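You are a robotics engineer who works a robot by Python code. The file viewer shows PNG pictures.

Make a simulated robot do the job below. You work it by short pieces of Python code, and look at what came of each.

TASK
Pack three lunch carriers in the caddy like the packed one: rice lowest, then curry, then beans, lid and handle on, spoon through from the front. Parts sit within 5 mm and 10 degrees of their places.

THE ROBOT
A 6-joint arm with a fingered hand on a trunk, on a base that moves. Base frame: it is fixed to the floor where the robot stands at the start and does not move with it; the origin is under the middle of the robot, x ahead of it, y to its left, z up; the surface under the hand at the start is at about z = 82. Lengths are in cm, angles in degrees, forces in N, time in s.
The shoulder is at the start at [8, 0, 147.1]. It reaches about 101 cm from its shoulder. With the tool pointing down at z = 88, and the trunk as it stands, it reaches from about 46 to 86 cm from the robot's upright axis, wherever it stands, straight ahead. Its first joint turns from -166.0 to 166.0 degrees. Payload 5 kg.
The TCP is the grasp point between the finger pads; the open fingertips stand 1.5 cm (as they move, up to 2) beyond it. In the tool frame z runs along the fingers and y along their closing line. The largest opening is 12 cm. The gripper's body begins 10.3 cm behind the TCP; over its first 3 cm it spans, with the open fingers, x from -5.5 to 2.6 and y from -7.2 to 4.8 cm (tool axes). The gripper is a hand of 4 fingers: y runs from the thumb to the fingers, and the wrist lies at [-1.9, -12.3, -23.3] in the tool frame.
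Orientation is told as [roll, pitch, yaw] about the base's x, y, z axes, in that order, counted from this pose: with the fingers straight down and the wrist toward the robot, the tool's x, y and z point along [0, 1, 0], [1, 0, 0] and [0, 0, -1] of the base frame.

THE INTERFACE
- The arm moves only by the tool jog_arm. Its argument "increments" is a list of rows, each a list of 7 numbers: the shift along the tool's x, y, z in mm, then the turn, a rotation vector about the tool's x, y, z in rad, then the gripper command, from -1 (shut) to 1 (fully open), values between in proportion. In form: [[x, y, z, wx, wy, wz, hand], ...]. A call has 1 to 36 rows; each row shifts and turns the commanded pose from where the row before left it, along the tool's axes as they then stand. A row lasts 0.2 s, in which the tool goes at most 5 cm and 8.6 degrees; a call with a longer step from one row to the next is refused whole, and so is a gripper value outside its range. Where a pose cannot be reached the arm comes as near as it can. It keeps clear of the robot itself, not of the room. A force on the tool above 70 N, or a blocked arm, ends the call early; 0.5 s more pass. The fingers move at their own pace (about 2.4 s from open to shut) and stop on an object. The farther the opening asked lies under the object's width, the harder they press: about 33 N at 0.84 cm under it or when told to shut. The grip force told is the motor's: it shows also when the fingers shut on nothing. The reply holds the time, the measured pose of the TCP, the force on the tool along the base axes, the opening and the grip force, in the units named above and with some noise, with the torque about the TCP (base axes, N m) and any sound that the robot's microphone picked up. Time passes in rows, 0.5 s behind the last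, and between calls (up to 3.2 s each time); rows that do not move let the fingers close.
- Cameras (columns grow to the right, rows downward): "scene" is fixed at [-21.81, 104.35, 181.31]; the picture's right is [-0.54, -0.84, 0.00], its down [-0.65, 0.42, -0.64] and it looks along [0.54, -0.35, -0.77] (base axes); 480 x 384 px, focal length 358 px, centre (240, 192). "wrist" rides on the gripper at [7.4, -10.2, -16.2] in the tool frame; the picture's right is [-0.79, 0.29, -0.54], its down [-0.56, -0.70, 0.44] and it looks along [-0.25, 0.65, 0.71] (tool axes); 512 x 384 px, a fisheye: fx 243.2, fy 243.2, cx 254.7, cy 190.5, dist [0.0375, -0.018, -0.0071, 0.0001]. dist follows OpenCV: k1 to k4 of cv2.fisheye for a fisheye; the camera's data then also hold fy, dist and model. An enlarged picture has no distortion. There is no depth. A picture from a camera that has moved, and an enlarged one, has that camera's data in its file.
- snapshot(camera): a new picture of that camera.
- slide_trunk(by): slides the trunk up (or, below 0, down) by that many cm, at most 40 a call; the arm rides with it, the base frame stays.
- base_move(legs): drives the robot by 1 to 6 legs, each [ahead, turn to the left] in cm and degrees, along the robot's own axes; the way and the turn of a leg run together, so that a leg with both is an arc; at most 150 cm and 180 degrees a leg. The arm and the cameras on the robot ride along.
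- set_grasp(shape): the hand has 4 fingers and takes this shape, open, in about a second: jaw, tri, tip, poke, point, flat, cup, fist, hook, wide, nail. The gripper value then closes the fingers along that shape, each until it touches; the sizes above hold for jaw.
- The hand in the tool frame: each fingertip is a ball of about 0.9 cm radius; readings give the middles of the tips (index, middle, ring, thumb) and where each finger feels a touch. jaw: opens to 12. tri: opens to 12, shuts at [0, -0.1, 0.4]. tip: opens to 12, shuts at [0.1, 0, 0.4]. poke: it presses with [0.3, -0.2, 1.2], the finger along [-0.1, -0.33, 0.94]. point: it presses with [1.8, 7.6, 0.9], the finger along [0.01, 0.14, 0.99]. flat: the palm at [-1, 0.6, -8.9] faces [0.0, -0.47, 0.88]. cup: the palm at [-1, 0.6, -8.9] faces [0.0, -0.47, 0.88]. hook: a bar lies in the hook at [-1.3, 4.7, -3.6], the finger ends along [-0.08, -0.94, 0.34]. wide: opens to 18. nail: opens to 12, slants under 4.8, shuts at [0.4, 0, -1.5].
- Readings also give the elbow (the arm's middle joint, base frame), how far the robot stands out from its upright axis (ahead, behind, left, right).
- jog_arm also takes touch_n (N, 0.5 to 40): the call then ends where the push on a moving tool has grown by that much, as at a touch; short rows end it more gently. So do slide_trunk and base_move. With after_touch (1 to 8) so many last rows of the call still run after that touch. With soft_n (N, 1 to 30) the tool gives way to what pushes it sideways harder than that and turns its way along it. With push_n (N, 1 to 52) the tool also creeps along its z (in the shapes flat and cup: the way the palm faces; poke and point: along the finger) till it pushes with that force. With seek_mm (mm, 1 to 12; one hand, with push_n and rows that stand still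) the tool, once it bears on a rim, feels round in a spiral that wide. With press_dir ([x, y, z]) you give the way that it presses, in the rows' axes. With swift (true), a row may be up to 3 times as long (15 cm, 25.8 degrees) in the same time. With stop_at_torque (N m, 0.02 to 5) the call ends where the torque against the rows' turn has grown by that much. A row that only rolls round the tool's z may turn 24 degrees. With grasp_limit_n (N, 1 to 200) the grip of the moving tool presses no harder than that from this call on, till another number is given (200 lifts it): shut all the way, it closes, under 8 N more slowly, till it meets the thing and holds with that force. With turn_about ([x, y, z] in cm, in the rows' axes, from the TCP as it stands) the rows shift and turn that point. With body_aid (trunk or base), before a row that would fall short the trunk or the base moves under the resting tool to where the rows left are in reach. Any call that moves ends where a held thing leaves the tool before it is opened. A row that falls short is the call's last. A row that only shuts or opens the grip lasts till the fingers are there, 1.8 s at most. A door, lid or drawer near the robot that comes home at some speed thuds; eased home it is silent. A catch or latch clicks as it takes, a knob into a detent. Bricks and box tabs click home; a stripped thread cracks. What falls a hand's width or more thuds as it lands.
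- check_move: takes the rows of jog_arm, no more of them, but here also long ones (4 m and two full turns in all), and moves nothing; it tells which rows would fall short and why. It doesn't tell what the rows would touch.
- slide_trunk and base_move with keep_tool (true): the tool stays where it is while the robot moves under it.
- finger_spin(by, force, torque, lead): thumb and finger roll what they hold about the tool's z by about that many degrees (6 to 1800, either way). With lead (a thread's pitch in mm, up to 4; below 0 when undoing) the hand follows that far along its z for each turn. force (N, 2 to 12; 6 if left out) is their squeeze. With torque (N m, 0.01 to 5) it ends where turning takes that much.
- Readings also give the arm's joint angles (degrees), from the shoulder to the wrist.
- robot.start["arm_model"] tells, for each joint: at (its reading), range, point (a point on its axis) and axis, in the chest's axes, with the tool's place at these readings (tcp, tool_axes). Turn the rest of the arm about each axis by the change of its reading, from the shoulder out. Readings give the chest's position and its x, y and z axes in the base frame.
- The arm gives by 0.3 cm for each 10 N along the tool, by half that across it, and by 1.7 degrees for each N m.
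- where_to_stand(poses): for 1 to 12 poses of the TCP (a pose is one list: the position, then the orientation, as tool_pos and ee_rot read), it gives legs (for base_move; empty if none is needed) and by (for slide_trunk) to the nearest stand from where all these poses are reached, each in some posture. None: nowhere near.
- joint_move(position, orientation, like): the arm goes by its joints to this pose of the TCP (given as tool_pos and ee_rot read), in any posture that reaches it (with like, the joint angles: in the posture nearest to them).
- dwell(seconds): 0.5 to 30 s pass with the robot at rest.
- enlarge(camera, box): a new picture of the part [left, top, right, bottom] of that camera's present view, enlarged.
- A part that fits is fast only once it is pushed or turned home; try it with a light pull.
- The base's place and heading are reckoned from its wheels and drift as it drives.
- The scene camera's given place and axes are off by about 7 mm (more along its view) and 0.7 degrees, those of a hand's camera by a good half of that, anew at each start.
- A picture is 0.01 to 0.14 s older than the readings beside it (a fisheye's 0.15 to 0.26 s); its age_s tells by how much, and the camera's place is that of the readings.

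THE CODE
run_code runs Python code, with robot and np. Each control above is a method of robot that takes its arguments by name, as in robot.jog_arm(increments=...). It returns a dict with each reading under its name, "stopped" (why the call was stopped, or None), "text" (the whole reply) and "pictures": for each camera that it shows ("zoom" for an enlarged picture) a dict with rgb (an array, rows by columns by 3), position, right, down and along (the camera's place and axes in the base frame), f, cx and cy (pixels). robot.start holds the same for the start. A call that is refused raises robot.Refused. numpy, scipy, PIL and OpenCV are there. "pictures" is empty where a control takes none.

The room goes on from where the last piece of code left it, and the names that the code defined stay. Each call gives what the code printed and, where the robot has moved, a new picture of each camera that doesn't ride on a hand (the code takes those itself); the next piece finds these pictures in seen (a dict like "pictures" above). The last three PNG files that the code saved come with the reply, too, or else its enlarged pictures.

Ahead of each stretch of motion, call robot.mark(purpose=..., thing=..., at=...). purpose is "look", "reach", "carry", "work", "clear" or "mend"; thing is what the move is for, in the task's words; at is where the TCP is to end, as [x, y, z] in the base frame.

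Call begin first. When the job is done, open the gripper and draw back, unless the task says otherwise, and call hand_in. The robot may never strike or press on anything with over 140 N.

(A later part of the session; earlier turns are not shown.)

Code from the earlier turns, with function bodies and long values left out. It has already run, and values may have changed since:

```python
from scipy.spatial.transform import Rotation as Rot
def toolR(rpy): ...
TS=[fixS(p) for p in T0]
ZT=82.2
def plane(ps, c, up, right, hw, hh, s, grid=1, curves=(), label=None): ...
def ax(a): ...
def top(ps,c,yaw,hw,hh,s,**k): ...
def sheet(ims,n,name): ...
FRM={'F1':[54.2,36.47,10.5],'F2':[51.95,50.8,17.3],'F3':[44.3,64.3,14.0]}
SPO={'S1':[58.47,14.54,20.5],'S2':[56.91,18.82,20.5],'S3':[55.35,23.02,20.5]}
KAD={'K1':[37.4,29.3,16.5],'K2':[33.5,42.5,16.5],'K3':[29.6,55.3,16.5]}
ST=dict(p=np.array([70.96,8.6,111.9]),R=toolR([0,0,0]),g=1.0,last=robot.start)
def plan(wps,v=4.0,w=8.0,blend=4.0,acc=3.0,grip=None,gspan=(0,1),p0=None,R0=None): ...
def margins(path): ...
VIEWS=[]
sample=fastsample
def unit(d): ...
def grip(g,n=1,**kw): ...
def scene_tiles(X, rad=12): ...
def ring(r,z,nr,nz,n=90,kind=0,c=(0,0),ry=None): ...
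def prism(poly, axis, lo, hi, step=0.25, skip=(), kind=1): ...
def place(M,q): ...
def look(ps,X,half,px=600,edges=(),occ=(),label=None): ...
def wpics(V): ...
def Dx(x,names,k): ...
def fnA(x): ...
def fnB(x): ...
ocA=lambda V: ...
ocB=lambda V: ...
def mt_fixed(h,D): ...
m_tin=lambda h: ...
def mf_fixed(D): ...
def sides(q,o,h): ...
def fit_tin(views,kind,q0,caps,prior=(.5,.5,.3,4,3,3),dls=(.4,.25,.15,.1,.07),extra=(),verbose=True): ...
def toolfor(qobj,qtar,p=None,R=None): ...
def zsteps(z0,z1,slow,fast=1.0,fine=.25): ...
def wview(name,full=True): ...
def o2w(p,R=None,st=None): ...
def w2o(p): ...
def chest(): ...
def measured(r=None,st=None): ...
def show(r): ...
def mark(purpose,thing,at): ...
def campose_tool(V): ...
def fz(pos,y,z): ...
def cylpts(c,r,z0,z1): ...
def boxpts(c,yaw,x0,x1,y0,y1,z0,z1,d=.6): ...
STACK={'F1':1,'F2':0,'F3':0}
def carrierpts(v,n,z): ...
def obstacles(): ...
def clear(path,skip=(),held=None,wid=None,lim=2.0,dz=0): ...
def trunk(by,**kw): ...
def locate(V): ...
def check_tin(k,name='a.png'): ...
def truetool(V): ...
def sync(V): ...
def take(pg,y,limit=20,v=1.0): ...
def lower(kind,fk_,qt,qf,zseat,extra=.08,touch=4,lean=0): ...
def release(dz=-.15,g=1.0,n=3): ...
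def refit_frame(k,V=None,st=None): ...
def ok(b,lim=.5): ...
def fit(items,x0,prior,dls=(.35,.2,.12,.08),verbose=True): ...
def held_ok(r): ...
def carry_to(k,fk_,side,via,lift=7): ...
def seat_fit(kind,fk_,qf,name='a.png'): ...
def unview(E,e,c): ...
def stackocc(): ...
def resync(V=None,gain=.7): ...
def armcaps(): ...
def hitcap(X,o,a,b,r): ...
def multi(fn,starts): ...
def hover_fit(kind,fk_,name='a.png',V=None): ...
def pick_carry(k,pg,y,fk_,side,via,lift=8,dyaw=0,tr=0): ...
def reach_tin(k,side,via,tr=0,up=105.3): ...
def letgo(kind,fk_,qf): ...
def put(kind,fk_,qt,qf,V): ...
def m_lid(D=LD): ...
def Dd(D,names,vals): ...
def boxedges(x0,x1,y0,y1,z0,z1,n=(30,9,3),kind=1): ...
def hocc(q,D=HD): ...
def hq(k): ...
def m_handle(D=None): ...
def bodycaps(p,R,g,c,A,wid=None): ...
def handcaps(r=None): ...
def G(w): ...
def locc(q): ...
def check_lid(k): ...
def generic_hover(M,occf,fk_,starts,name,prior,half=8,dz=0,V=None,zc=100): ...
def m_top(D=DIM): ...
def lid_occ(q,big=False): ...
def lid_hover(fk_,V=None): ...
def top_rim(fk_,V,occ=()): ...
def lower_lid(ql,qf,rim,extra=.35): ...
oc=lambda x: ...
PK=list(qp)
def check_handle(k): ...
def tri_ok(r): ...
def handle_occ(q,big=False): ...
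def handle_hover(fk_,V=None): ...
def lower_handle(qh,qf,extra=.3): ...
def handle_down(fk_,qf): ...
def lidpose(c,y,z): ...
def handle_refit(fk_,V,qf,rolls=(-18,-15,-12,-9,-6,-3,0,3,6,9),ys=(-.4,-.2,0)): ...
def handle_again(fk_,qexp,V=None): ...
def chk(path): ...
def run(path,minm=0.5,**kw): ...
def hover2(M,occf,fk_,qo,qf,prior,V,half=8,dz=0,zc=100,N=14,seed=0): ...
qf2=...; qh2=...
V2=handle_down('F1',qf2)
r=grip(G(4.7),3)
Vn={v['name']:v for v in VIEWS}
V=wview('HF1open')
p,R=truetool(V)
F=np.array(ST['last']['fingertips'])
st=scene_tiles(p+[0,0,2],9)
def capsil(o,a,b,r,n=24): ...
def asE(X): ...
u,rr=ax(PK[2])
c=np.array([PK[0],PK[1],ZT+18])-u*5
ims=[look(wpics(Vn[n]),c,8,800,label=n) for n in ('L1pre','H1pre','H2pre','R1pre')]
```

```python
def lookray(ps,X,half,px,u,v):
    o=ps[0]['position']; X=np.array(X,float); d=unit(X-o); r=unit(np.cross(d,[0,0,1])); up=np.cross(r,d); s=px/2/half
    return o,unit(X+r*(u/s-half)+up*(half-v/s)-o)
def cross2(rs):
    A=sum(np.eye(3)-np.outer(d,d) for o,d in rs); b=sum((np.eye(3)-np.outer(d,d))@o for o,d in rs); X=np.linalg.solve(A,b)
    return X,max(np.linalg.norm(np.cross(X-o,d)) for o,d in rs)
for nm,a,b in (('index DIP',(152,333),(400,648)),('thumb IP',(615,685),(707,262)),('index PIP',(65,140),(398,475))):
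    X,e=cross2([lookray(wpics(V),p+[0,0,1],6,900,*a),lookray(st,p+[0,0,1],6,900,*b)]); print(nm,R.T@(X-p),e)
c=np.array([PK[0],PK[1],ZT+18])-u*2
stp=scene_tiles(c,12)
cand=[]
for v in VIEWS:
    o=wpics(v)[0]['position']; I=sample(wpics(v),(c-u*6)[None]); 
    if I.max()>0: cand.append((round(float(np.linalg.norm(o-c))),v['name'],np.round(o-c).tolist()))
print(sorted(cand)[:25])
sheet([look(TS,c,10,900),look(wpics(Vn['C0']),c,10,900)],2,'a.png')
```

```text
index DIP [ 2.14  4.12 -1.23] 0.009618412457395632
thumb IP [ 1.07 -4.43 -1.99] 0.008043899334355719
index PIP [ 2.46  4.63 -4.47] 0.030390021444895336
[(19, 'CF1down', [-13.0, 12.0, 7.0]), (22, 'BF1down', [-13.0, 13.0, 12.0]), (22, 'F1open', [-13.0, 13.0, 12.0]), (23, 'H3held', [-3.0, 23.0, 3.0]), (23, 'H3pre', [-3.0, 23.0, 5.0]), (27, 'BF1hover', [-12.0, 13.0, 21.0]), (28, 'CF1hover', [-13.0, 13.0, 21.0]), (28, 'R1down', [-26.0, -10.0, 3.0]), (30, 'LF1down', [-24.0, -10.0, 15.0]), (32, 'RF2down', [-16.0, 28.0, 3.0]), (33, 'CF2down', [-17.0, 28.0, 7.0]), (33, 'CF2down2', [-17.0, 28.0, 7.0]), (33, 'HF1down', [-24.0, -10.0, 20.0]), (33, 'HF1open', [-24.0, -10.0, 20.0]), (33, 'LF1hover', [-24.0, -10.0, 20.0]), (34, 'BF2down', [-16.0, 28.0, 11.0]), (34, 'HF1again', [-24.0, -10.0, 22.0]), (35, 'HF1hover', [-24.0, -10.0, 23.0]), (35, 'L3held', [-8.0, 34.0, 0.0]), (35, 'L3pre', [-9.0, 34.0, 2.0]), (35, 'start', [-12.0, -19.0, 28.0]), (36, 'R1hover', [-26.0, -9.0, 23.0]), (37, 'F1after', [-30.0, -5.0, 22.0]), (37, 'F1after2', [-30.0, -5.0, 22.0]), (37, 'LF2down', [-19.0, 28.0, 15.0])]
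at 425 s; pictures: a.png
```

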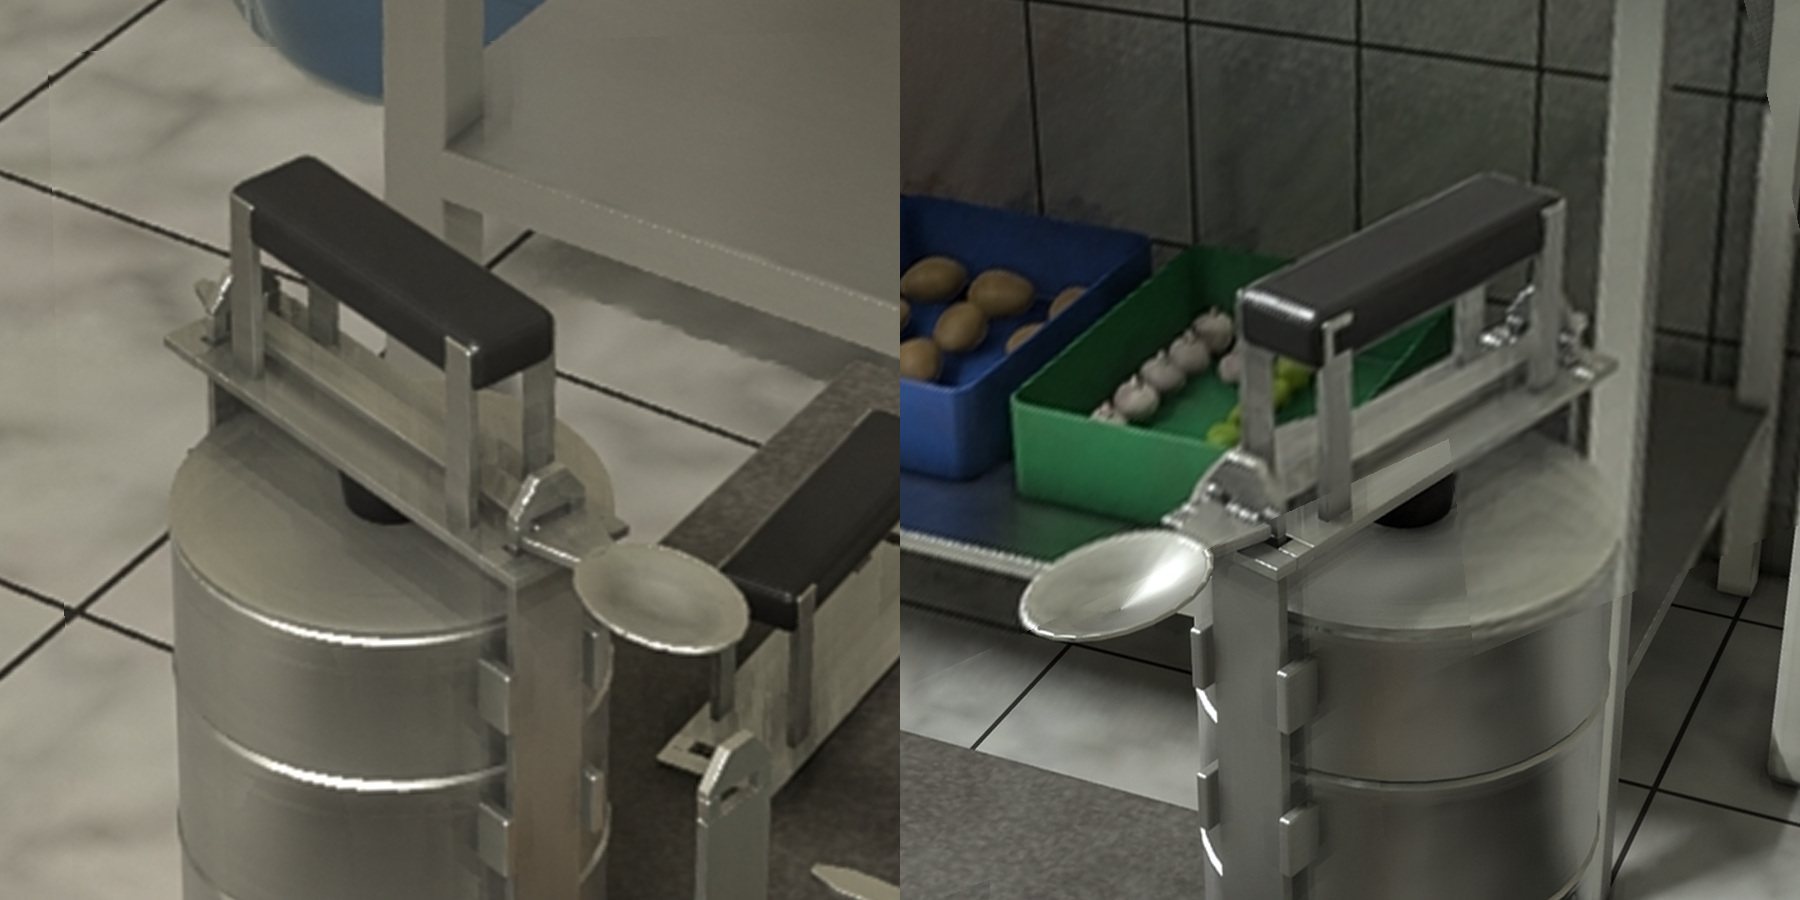

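```python
u,rr=ax(PK[2]); c=np.array([PK[0],PK[1],ZT+18])
ims=[plane(wpics(Vn[n]),c-u*2,[0,0,1],-u,11,3,80,label=n) for n in ('H3held','H3pre','L3held')]
sheet(ims,1,'a.png')
ims=[look(wpics(Vn[n]),c-u*7,5,800,label=n) for n in ('CF1down','BF1down','R1down','LF1down')]
sheet(ims,2,'b.png')
```

```text
at 425 s; pictures: a.png, b.png
```

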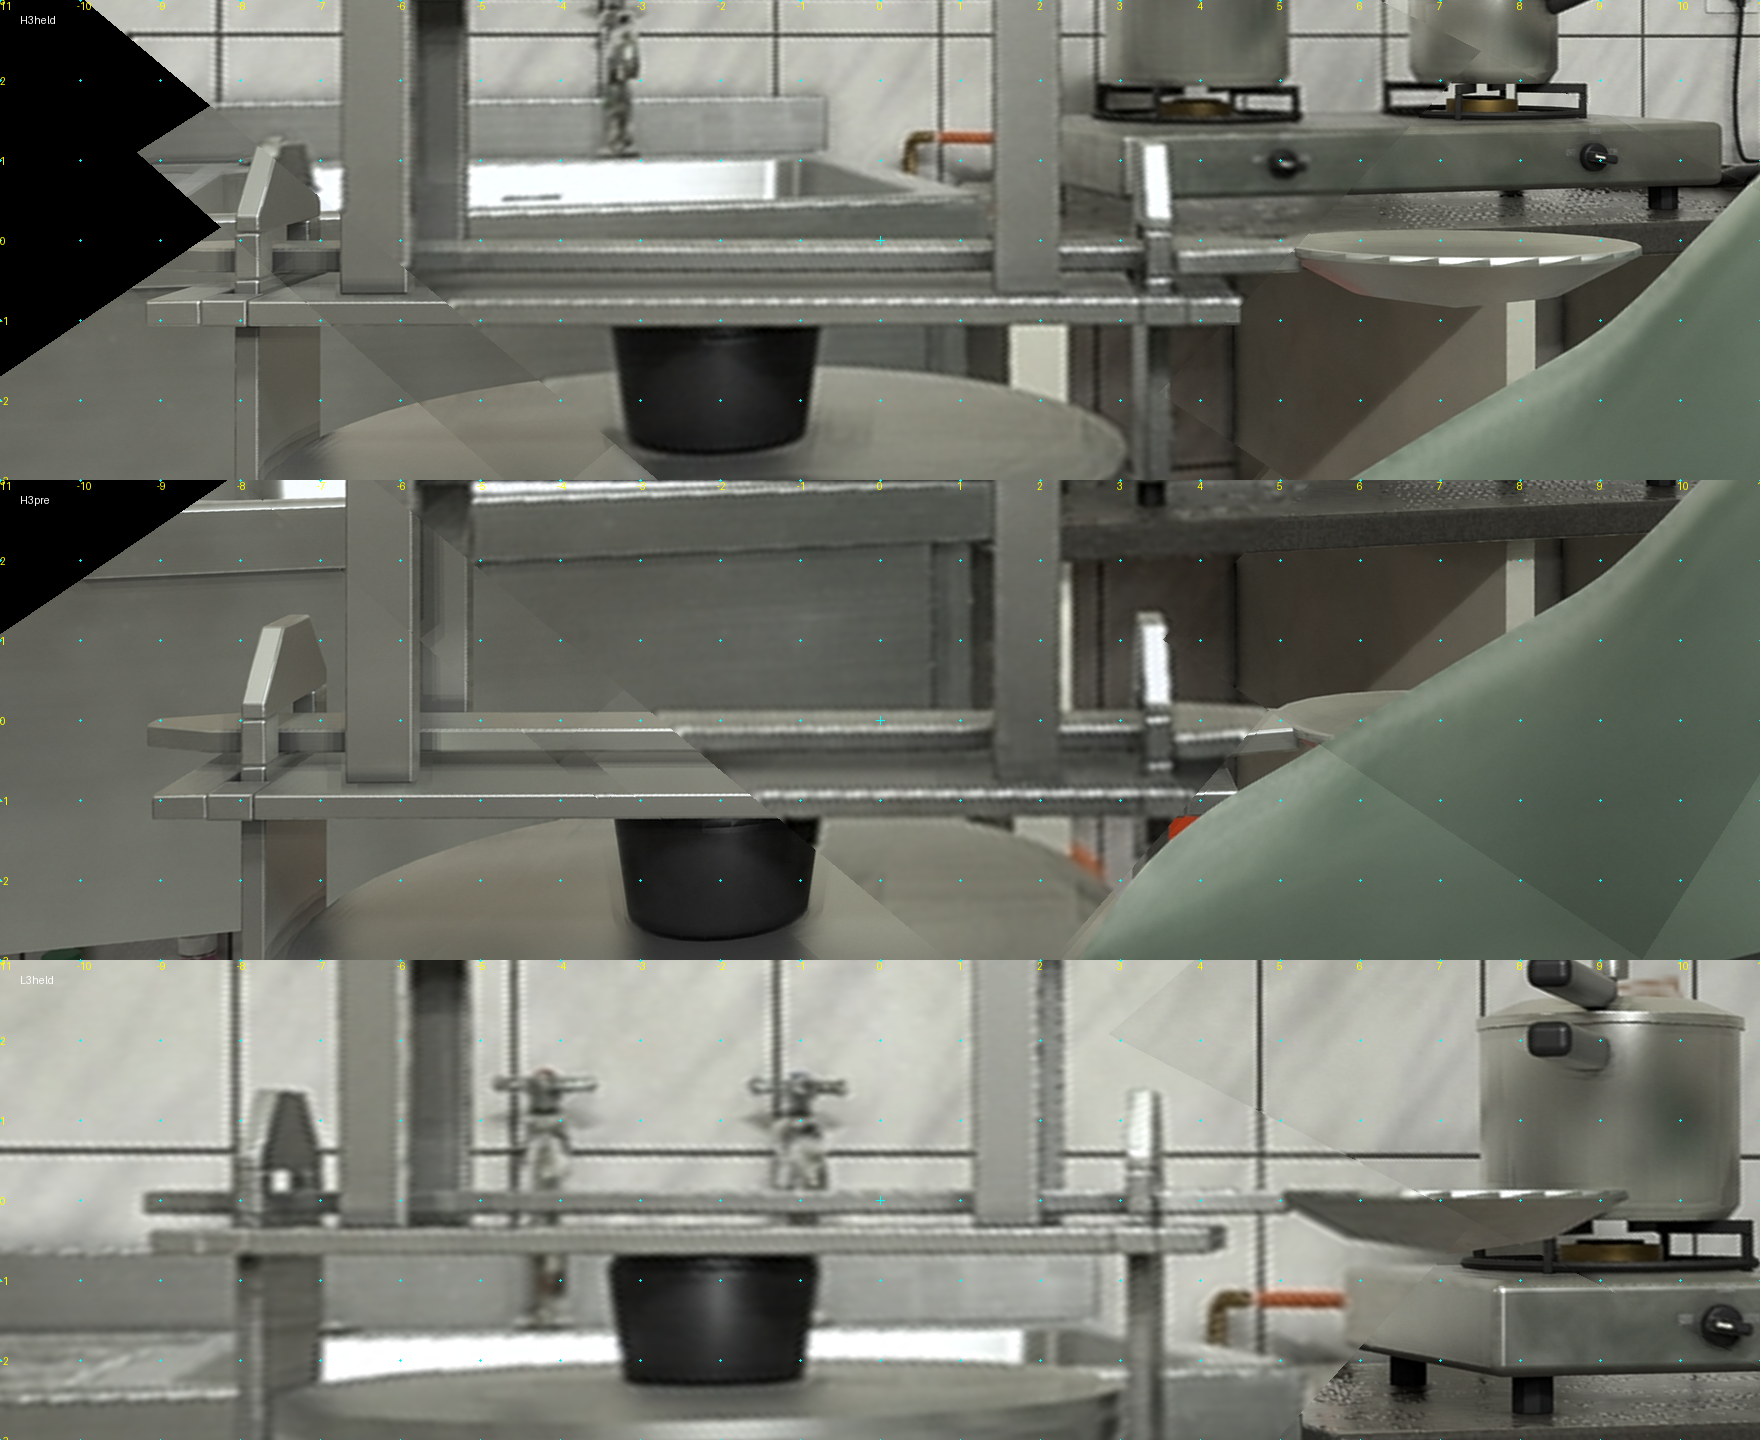

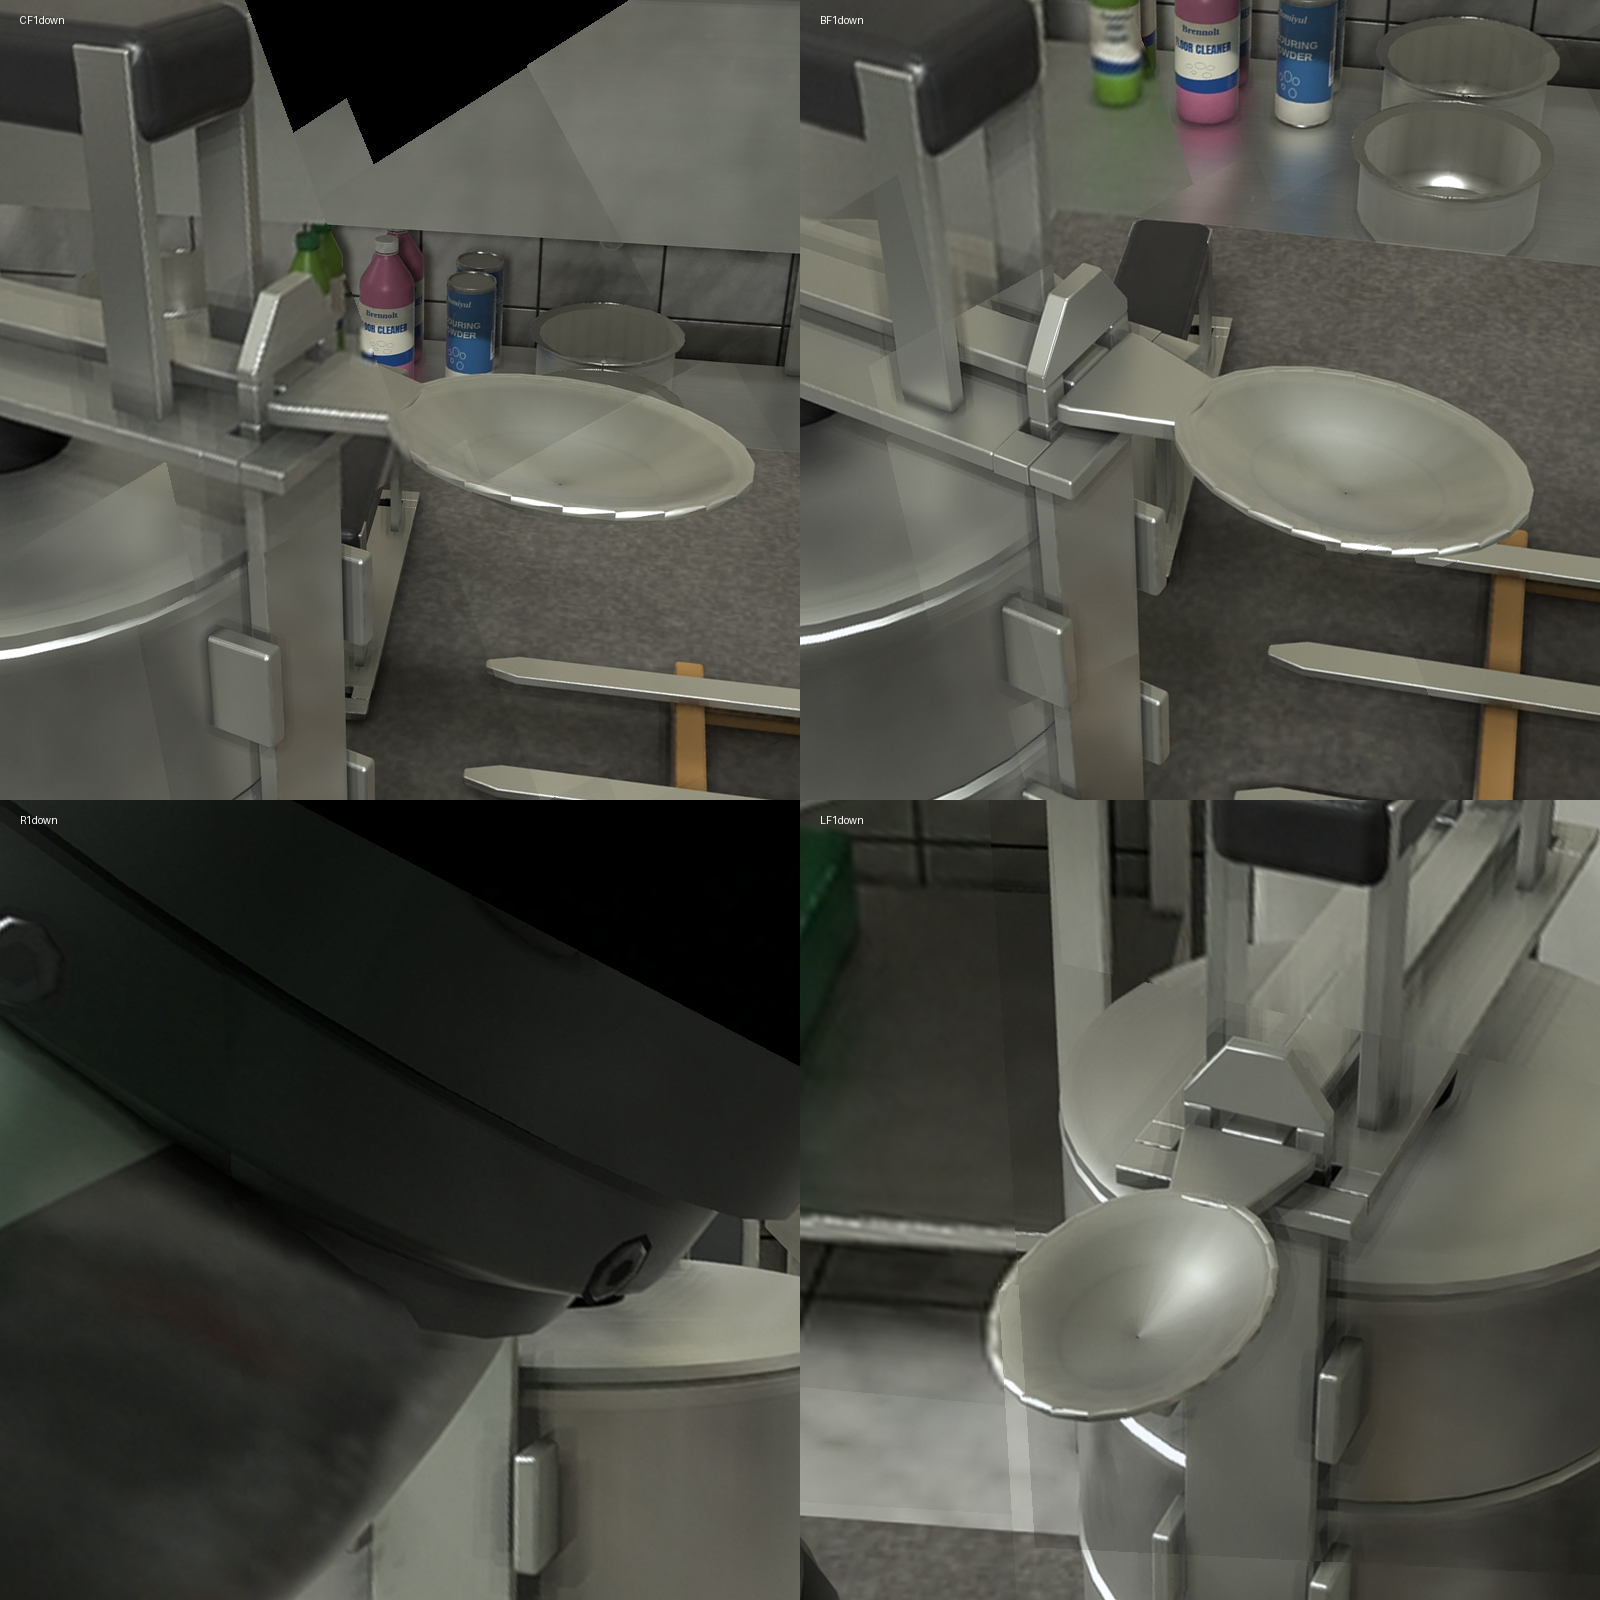

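```python
SP=dict(tip=16.22,tap=15.37,tw=.15,sw=.45,sh=3.59,nw=.88,nk=2.17,kw=.5,a=2.2,b=1.53,t=.25)
def m_spoon(D=SP):
    # origin: bowl centre in the top plane, x to the tip
    sh=[(D['sh'],-D['sw']),(D['tap'],-D['sw']),(D['tip'],-D['tw']),(D['tip'],D['tw']),(D['tap'],D['sw']),(D['sh'],D['sw'])]
    nk=[(D['nk'],-D['kw']),(D['sh'],-D['nw']),(D['sh'],-D['sw']),(D['sh'],D['sw']),(D['sh'],D['nw']),(D['nk'],D['kw'])]
    A=prism(sh,2,-D['t'],0,step=.15,skip=(5,)); B=prism(nk,2,-D['t'],0,step=.15,skip=(2,5))
    C=ring(D['a'],-.03,1,1,n=70,kind=0,ry=D['b']); C=C[C[:,0]<D['a']-.15]
    A=np.vstack([A,A[A[:,0]>D['tap']-.3],A[A[:,0]>D['tap']-.3]])
    return np.vstack([A,B,C])
Ms=m_spoon(); print(len(Ms))
p,R=truetool(V); q=np.r_[p+R@[0,0,.45],np.degrees(np.arctan2(-R[1,0],-R[0,0])),0,0]
im=look(wpics(V),p+R@[-6,0,.45],11,1100,[place(Ms,q)]); im.save('a.png')
# fit the three spoons on the rack
views=[Vn[n] for n in ('C0','L1pre','H2pre')]
u,rr=ax(20.5); c=np.array([SPO['S2'][0],SPO['S2'][1],83.9])+u*7
SQ={}
for k,o in (('S1',4.8),('S2',.28),('S3',-4.2)):
    q0=np.r_[c-u*6.92+rr*o,20.4,0,0]
    its=[(wpics(v),lambda x:place(Ms,x),(lambda v:lambda x:handcaps(v['read']))(v),1) for v in views]+[(TS,lambda x:place(Ms,x),lambda x:[],.5)]
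    SQ[k]=fit(its,q0,[.2,.2,.1,1,1,1],dls=(.12,.1,.07))
sheet([look(ps,c-u*0,10,900,[place(Ms,SQ[k]) for k in SQ]) for ps in (wpics(views[1]),TS)],2,'b.png')
```

```text
545
fit [58.64, 14.33, 83.91, 20.4, -1.46, -0.53] n=298 med=0.009 in=0.98; n=264 med=0.009 in=0.89; n=293 med=0.011 in=0.73; n=254 med=0.011 in=0.84;
fit [57.06, 18.56, 83.91, 20.37, -2.08, -0.74] n=297 med=0.016 in=0.73; n=292 med=0.004 in=0.91; n=258 med=0.006 in=0.92; n=266 med=0.012 in=0.89;
fit [55.5, 22.75, 83.96, 20.45, 0.69, 0.46] n=285 med=0.009 in=0.89; n=296 med=0.010 in=0.92; n=162 med=0.009 in=0.94; n=204 med=0.022 in=0.70;
at 425 s; pictures: a.png, b.png
```

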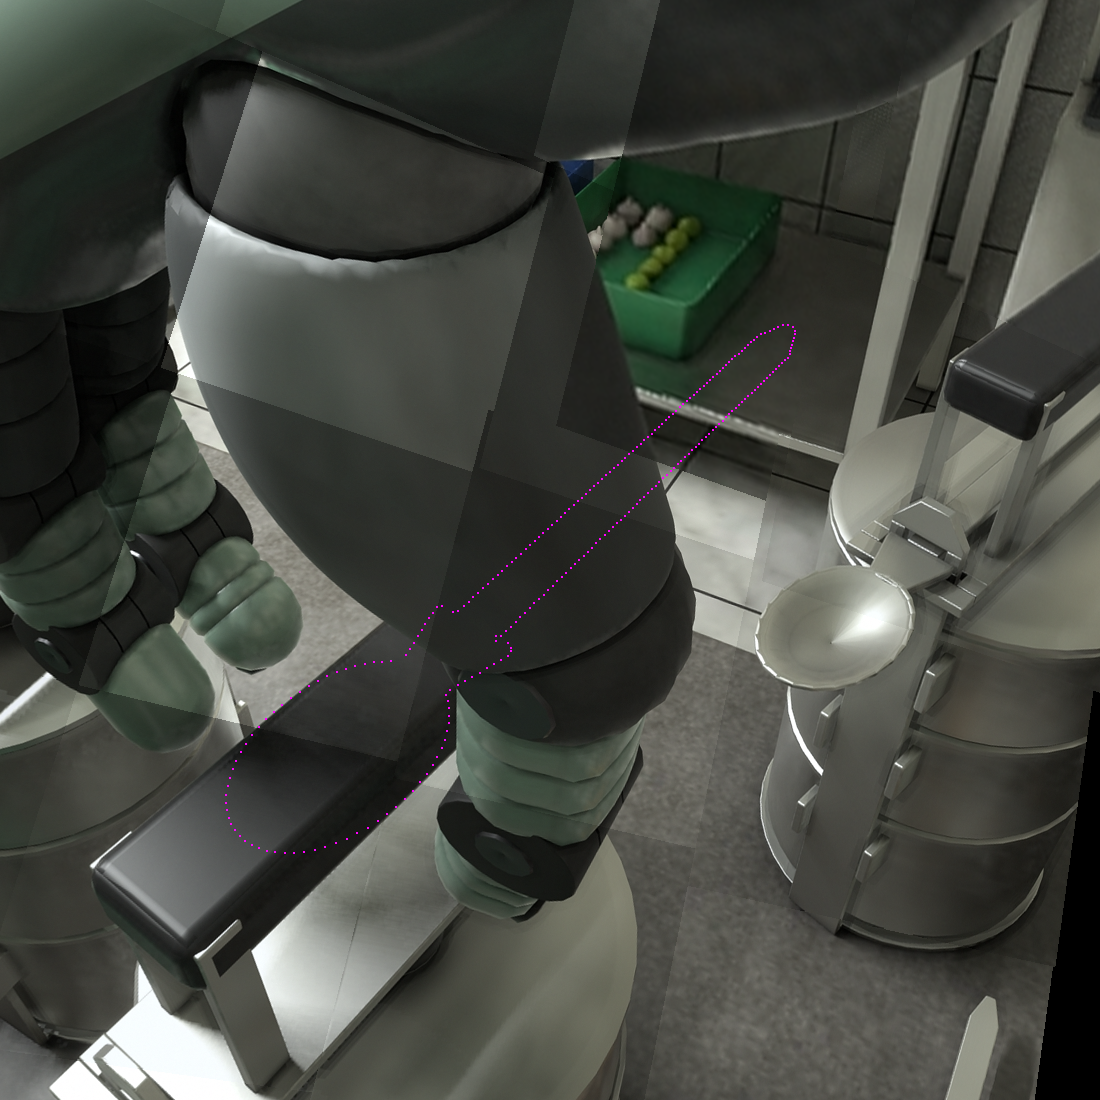

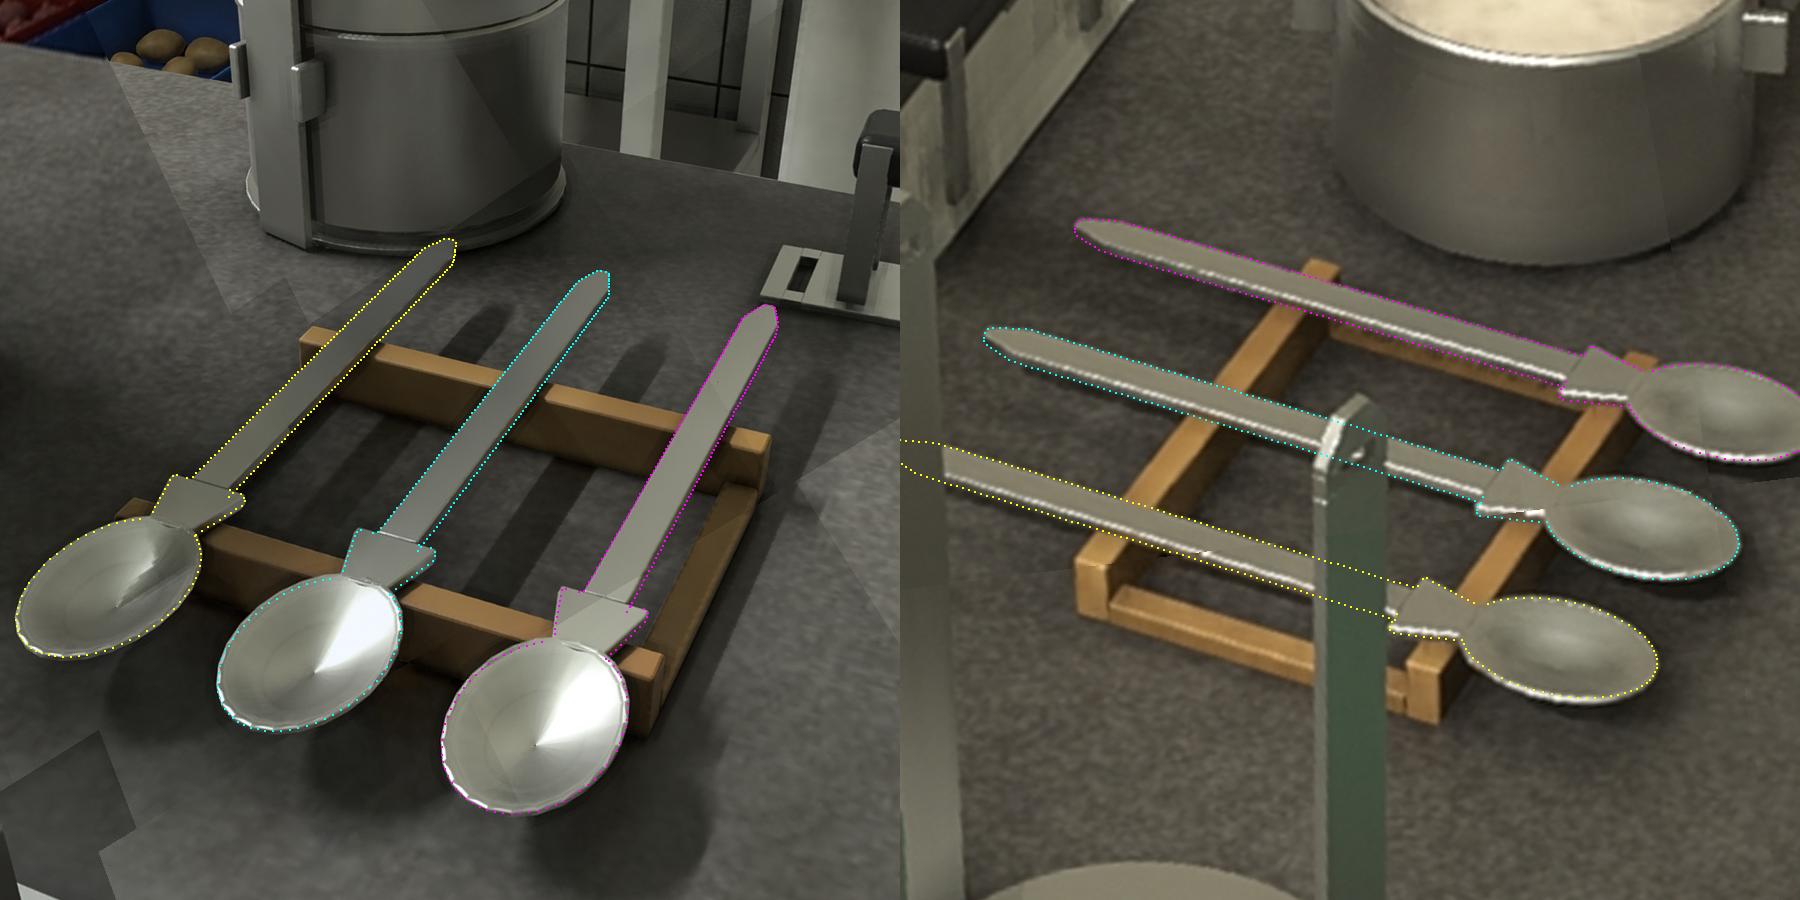

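```python
p,R=truetool(V); st=scene_tiles(p+[0,0,5],10); o=st[0]['position']
E=[asE(capsil(o,p+R@np.array(a),p+R@np.array(b),1.1)) for a,b in(([-3.3,-1,-6],[-3.5,1.6,-4.6]),([-3.5,1.6,-4.6],[-3.7,4.2,-5.2]),([-3.7,4.2,-5.2],[-3.9,3.4,-9]))]
sheet([look(st,p+R@[-2,1,-4],7,900),look(st,p+R@[-2,1,-4],7,900,E)],2,'a.png')
u,rr=ax(20.4); c=SQ['S2'][:3].copy(); c[2]=83.65
sheet([top(ps,c+u*2,20.4,7,2.5,90,grid=.5) for ps in (wpics(Vn['C0']),wpics(Vn['L1pre']),TS)],1,'b.png')
```

```text
at 425 s; pictures: a.png, b.png
```

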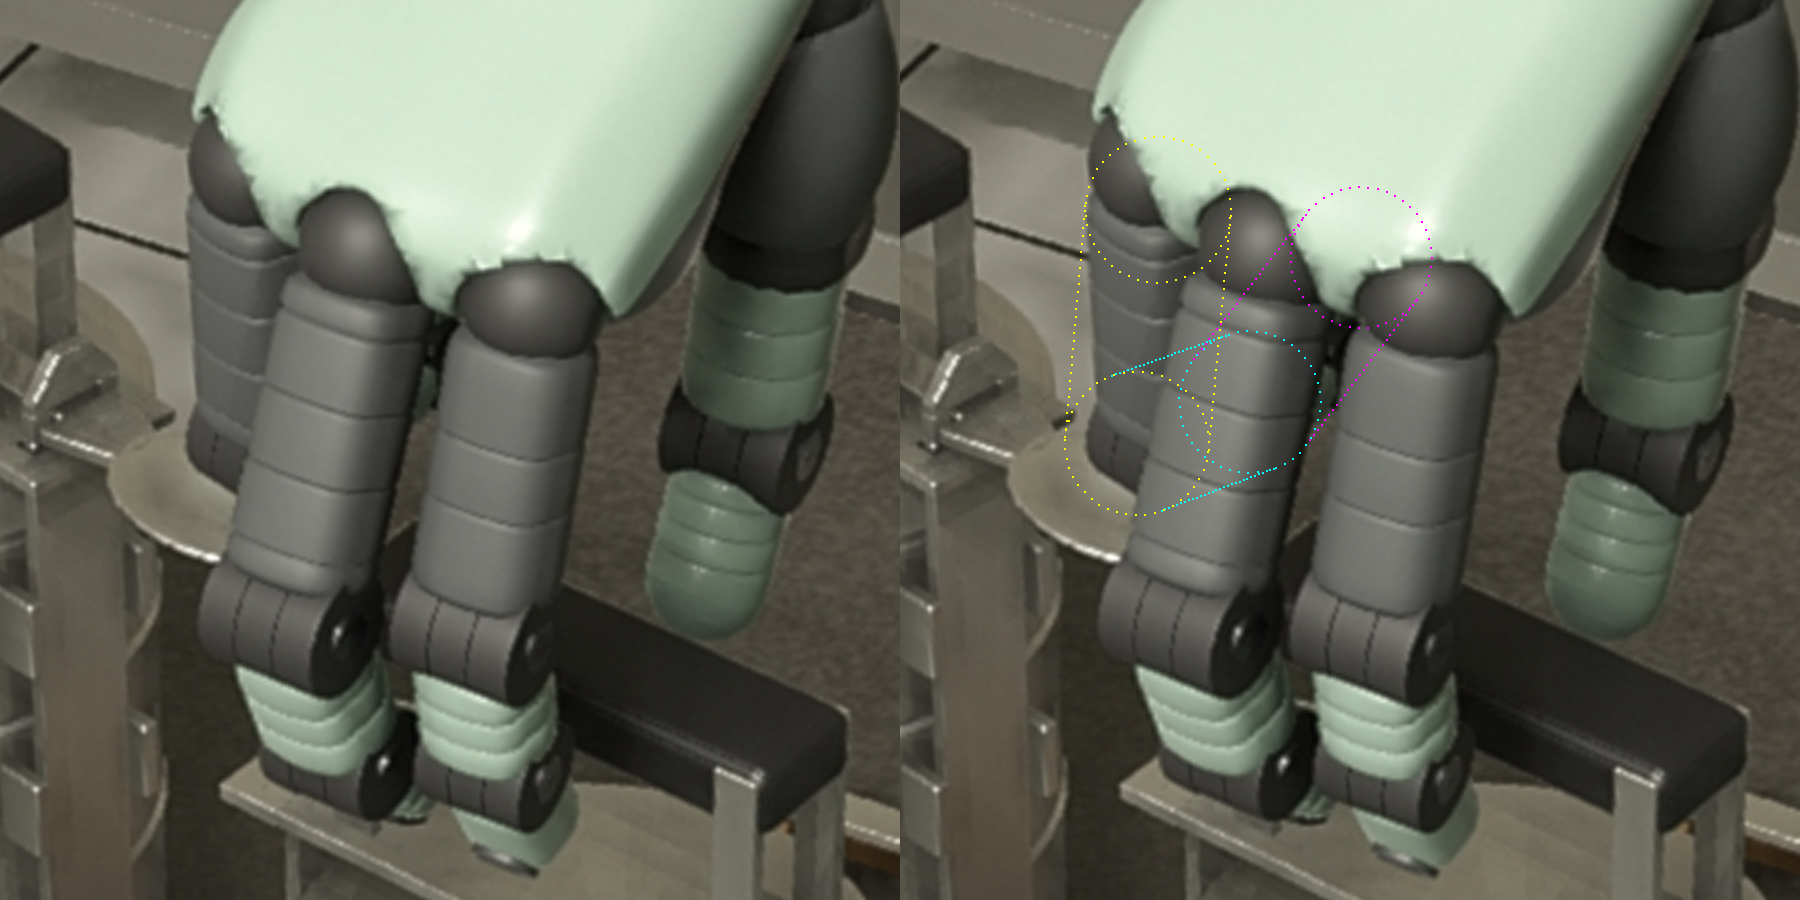

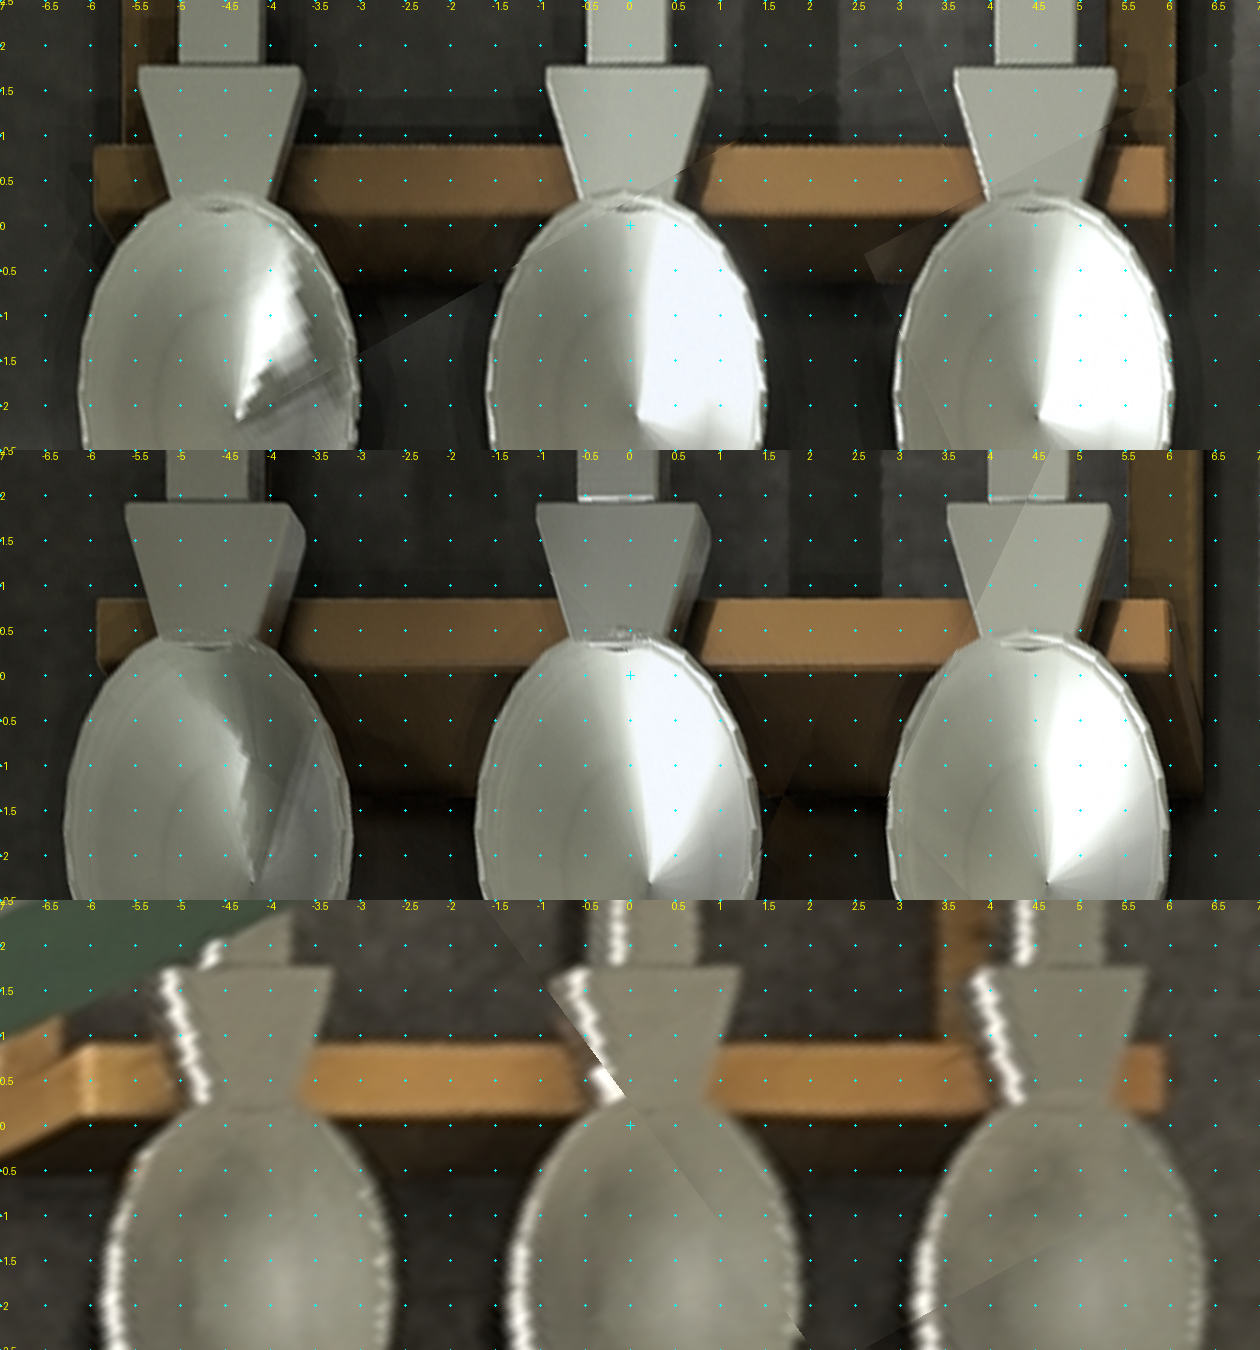

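```python
for k in SQ: SQ[k][2]=83.91; SQ[k][4:]=0; SPO[k]=[SQ[k][0],SQ[k][1],SQ[k][3]]
def t1(p,y):
    path=plan([(p,y)],v=30,w=30,acc=1); m=margins([(np.array(p),toolR([0,0,y]),0)])[0][0]
    return round(m,1),chk(path)[:60].replace('\n',' ')
for k in SQ: print(k,t1(np.r_[SQ[k][:2],84.3],110.4),t1(np.r_[SQ[k][:2],90],110.4))
for k,fr in FRM.items():
    u,rr=ax(fr[2])
    for d in (23.5,20,16,9.2): print(k,d,t1(np.r_[fr[:2],ZT+18.5]-u*d,fr[2]+90))
for k,v in KAD.items(): print(k,v,[t1(np.r_[v[:2],z],106.3) for z in (104,107)])
```

```text
S1 (np.float64(17.4), 'every row is in reach fingertips at the last pose, as now be') (np.float64(19.3), 'every row is in reach fingertips at the last pose, as now be')
S2 (np.float64(23.6), 'every row is in reach fingertips at the last pose, as now be') (np.float64(20.7), 'every row is in reach fingertips at the last pose, as now be')
S3 (np.float64(27.4), 'every row is in reach fingertips at the last pose, as now be') (np.float64(22.6), 'every row is in reach fingertips at the last pose, as now be')
F1 23.5 (np.float64(19.5), 'every row is in reach fingertips at the last pose, as now be')
F1 20 (np.float64(18.4), 'every row is in reach fingertips at the last pose, as now be')
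F1 16 (np.float64(17.8), 'every row is in reach fingertips at the last pose, as now be')
F1 9.2 (np.float64(18.3), 'every row is in reach fingertips at the last pose, as now be')
F2 23.5 (np.float64(25.1), 'every row is in reach fingertips at the last pose, as now be')
F2 20 (np.float64(24.8), 'every row is in reach fingertips at the last pose, as now be')
F2 16 (np.float64(24.9), 'every row is in reach fingertips at the last pose, as now be')
F2 9.2 (np.float64(26.6), 'every row is in reach fingertips at the last pose, as now be')
F3 23.5 (np.float64(37.7), 'every row is in reach fingertips at the last pose, as now be')
F3 20 (np.float64(37.7), 'every row is in reach fingertips at the last pose, as now be')
F3 16 (np.float64(38.1), 'every row is in reach fingertips at the last pose, as now be')
F3 9.2 (np.float64(40.0), 'every row is in reach fingertips at the last pose, as now be')
K1 [37.4, 29.3, 16.5] [(np.float64(8.8), 'every row is in reach fingertips at the last pose, as now be'), (np.float64(4.7), 'every row is in reach fingertips at the last pose, as now be')]
K2 [33.5, 42.5, 16.5] [(np.float64(19.8), 'every row is in reach fingertips at the last pose, as now be'), (np.float64(15.6), 'every row is in reach fingertips at the last pose, as now be')]
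K3 [29.6, 55.3, 16.5] [(np.float64(29.5), 'every row is in reach fingertips at the last pose, as now be'), (np.float64(25.3), 'every row is in reach fingertips at the last pose, as now be')]
at 425 s; pictures: scene
```

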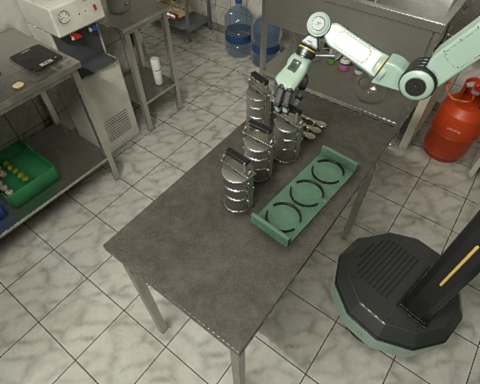

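```python
def spoonpose(q,lat,h,al=-.12):
    u,rr=ax(q[3]); R=toolR([0,0,q[3]+90])@Rot.from_rotvec([np.radians(-2),0,0]).as_matrix()
    return q[:3]+u*al-rr*lat+[0,0,.38+h],R
pre,Rp=spoonpose(SQ['S1'],-.3,1.5); p0=ST['p']
path=plan([(p0+[0,0,4],ST['R'],2),([55,19,104],106,6),(pre+[0,0,5],Rp,3),(pre,Rp)],v=3.5,w=6,grip=G(3.2),gspan=(.35,.7))
b=clear(path,skip=('S1','S2')); print(np.round(margins(path)[0]))
def check_spoon(ks,name,V=None):
    V=V or locate(wview(name)); caps=handcaps(); ac=armcaps(); c=SQ[ks[0]][:3]; st=scene_tiles(c+ax(20.4)[0]*6,12); out={}
    for k in ks:
        its=[(wpics(V),lambda x:place(Ms,x),lambda x:caps,1),(st,lambda x:place(Ms,x),lambda x:caps+ac+stackocc(),.5)]
        out[k]=fit(its,SQ[k],[.2,.2,.03,1.5,.5,.3],dls=(.25,.15,.1,.07)); print(k,'moved',out[k]-SQ[k])
    p,R=truetool(V); F=np.array(ST['last']['fingertips'])@R.T+p; q=out[ks[0]]; u,rr=ax(q[3])
    print('tips (along,left,up)',np.round((F[[0,1,3]]-q[:3])@np.array([u,-rr,[0,0,1]]).T,2).tolist(),'true-cmd',p-ST['p'])
    sheet([look(ps,c+ax(20.4)[0]*1,6,900,[place(Ms,out[k]) for k in ks],caps) for ps in(wpics(V),st)],2,'a.png'); return V,out
if ok(b,.3):
    mark('reach','spoon',pre-[0,0,1.5]); r=run(path); V,out=check_spoon(['S1','S2'],'S1pre')
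    c=[FRM['F1'][0],FRM['F1'][1],ZT+18]; look(scene_tiles(c,10),c,7.5,700).save('b.png')
```

```text
rows 15 clearance under 2.0: {('F1', 'finger'): (1.2, 0), ('F1', 'thumb'): (0.6, 0)}
[17. 15. 12. 10.  8.  6.  5.  5.  7. 10. 14. 18. 23. 23. 21.]
t 428.5 pos [58.85 13.99 85.78] rot [-0.3, -2.2, 111.0] err [ 0.21 -0.02 -0.01] [ 0.29 -0.21  0.06] F [-0.5, -0.3, -1.3] M [0.02, 0.04, 0.01] w 2.98 gf 0.1 z_ch 155.92  
view S1pre 72 2 [0.06 0.04 0.12] [0.1  0.06 0.19]
fit [58.63, 14.34, 83.95, 20.46, -0.12, 0.32] n=139 med=0.008 in=0.92; n=142 med=0.023 in=0.72;
S1 moved [-0.02  0.01  0.04  0.05 -0.12  0.32]
fit [57.05, 18.6, 83.9, 20.03, -0.48, -0.09] n=19 med=0.007 in=1.00; n=99 med=0.029 in=0.64;
S2 moved [-0.01  0.03 -0.01 -0.35 -0.48 -0.09]
tips (along,left,up) [[-0.96, 2.2, 1.48], [1.28, 2.23, 1.53], [0.04, -2.78, 1.45]] true-cmd [0.19 0.13 0.07]
at 428 s; pictures: scene, a.png, b.png
```

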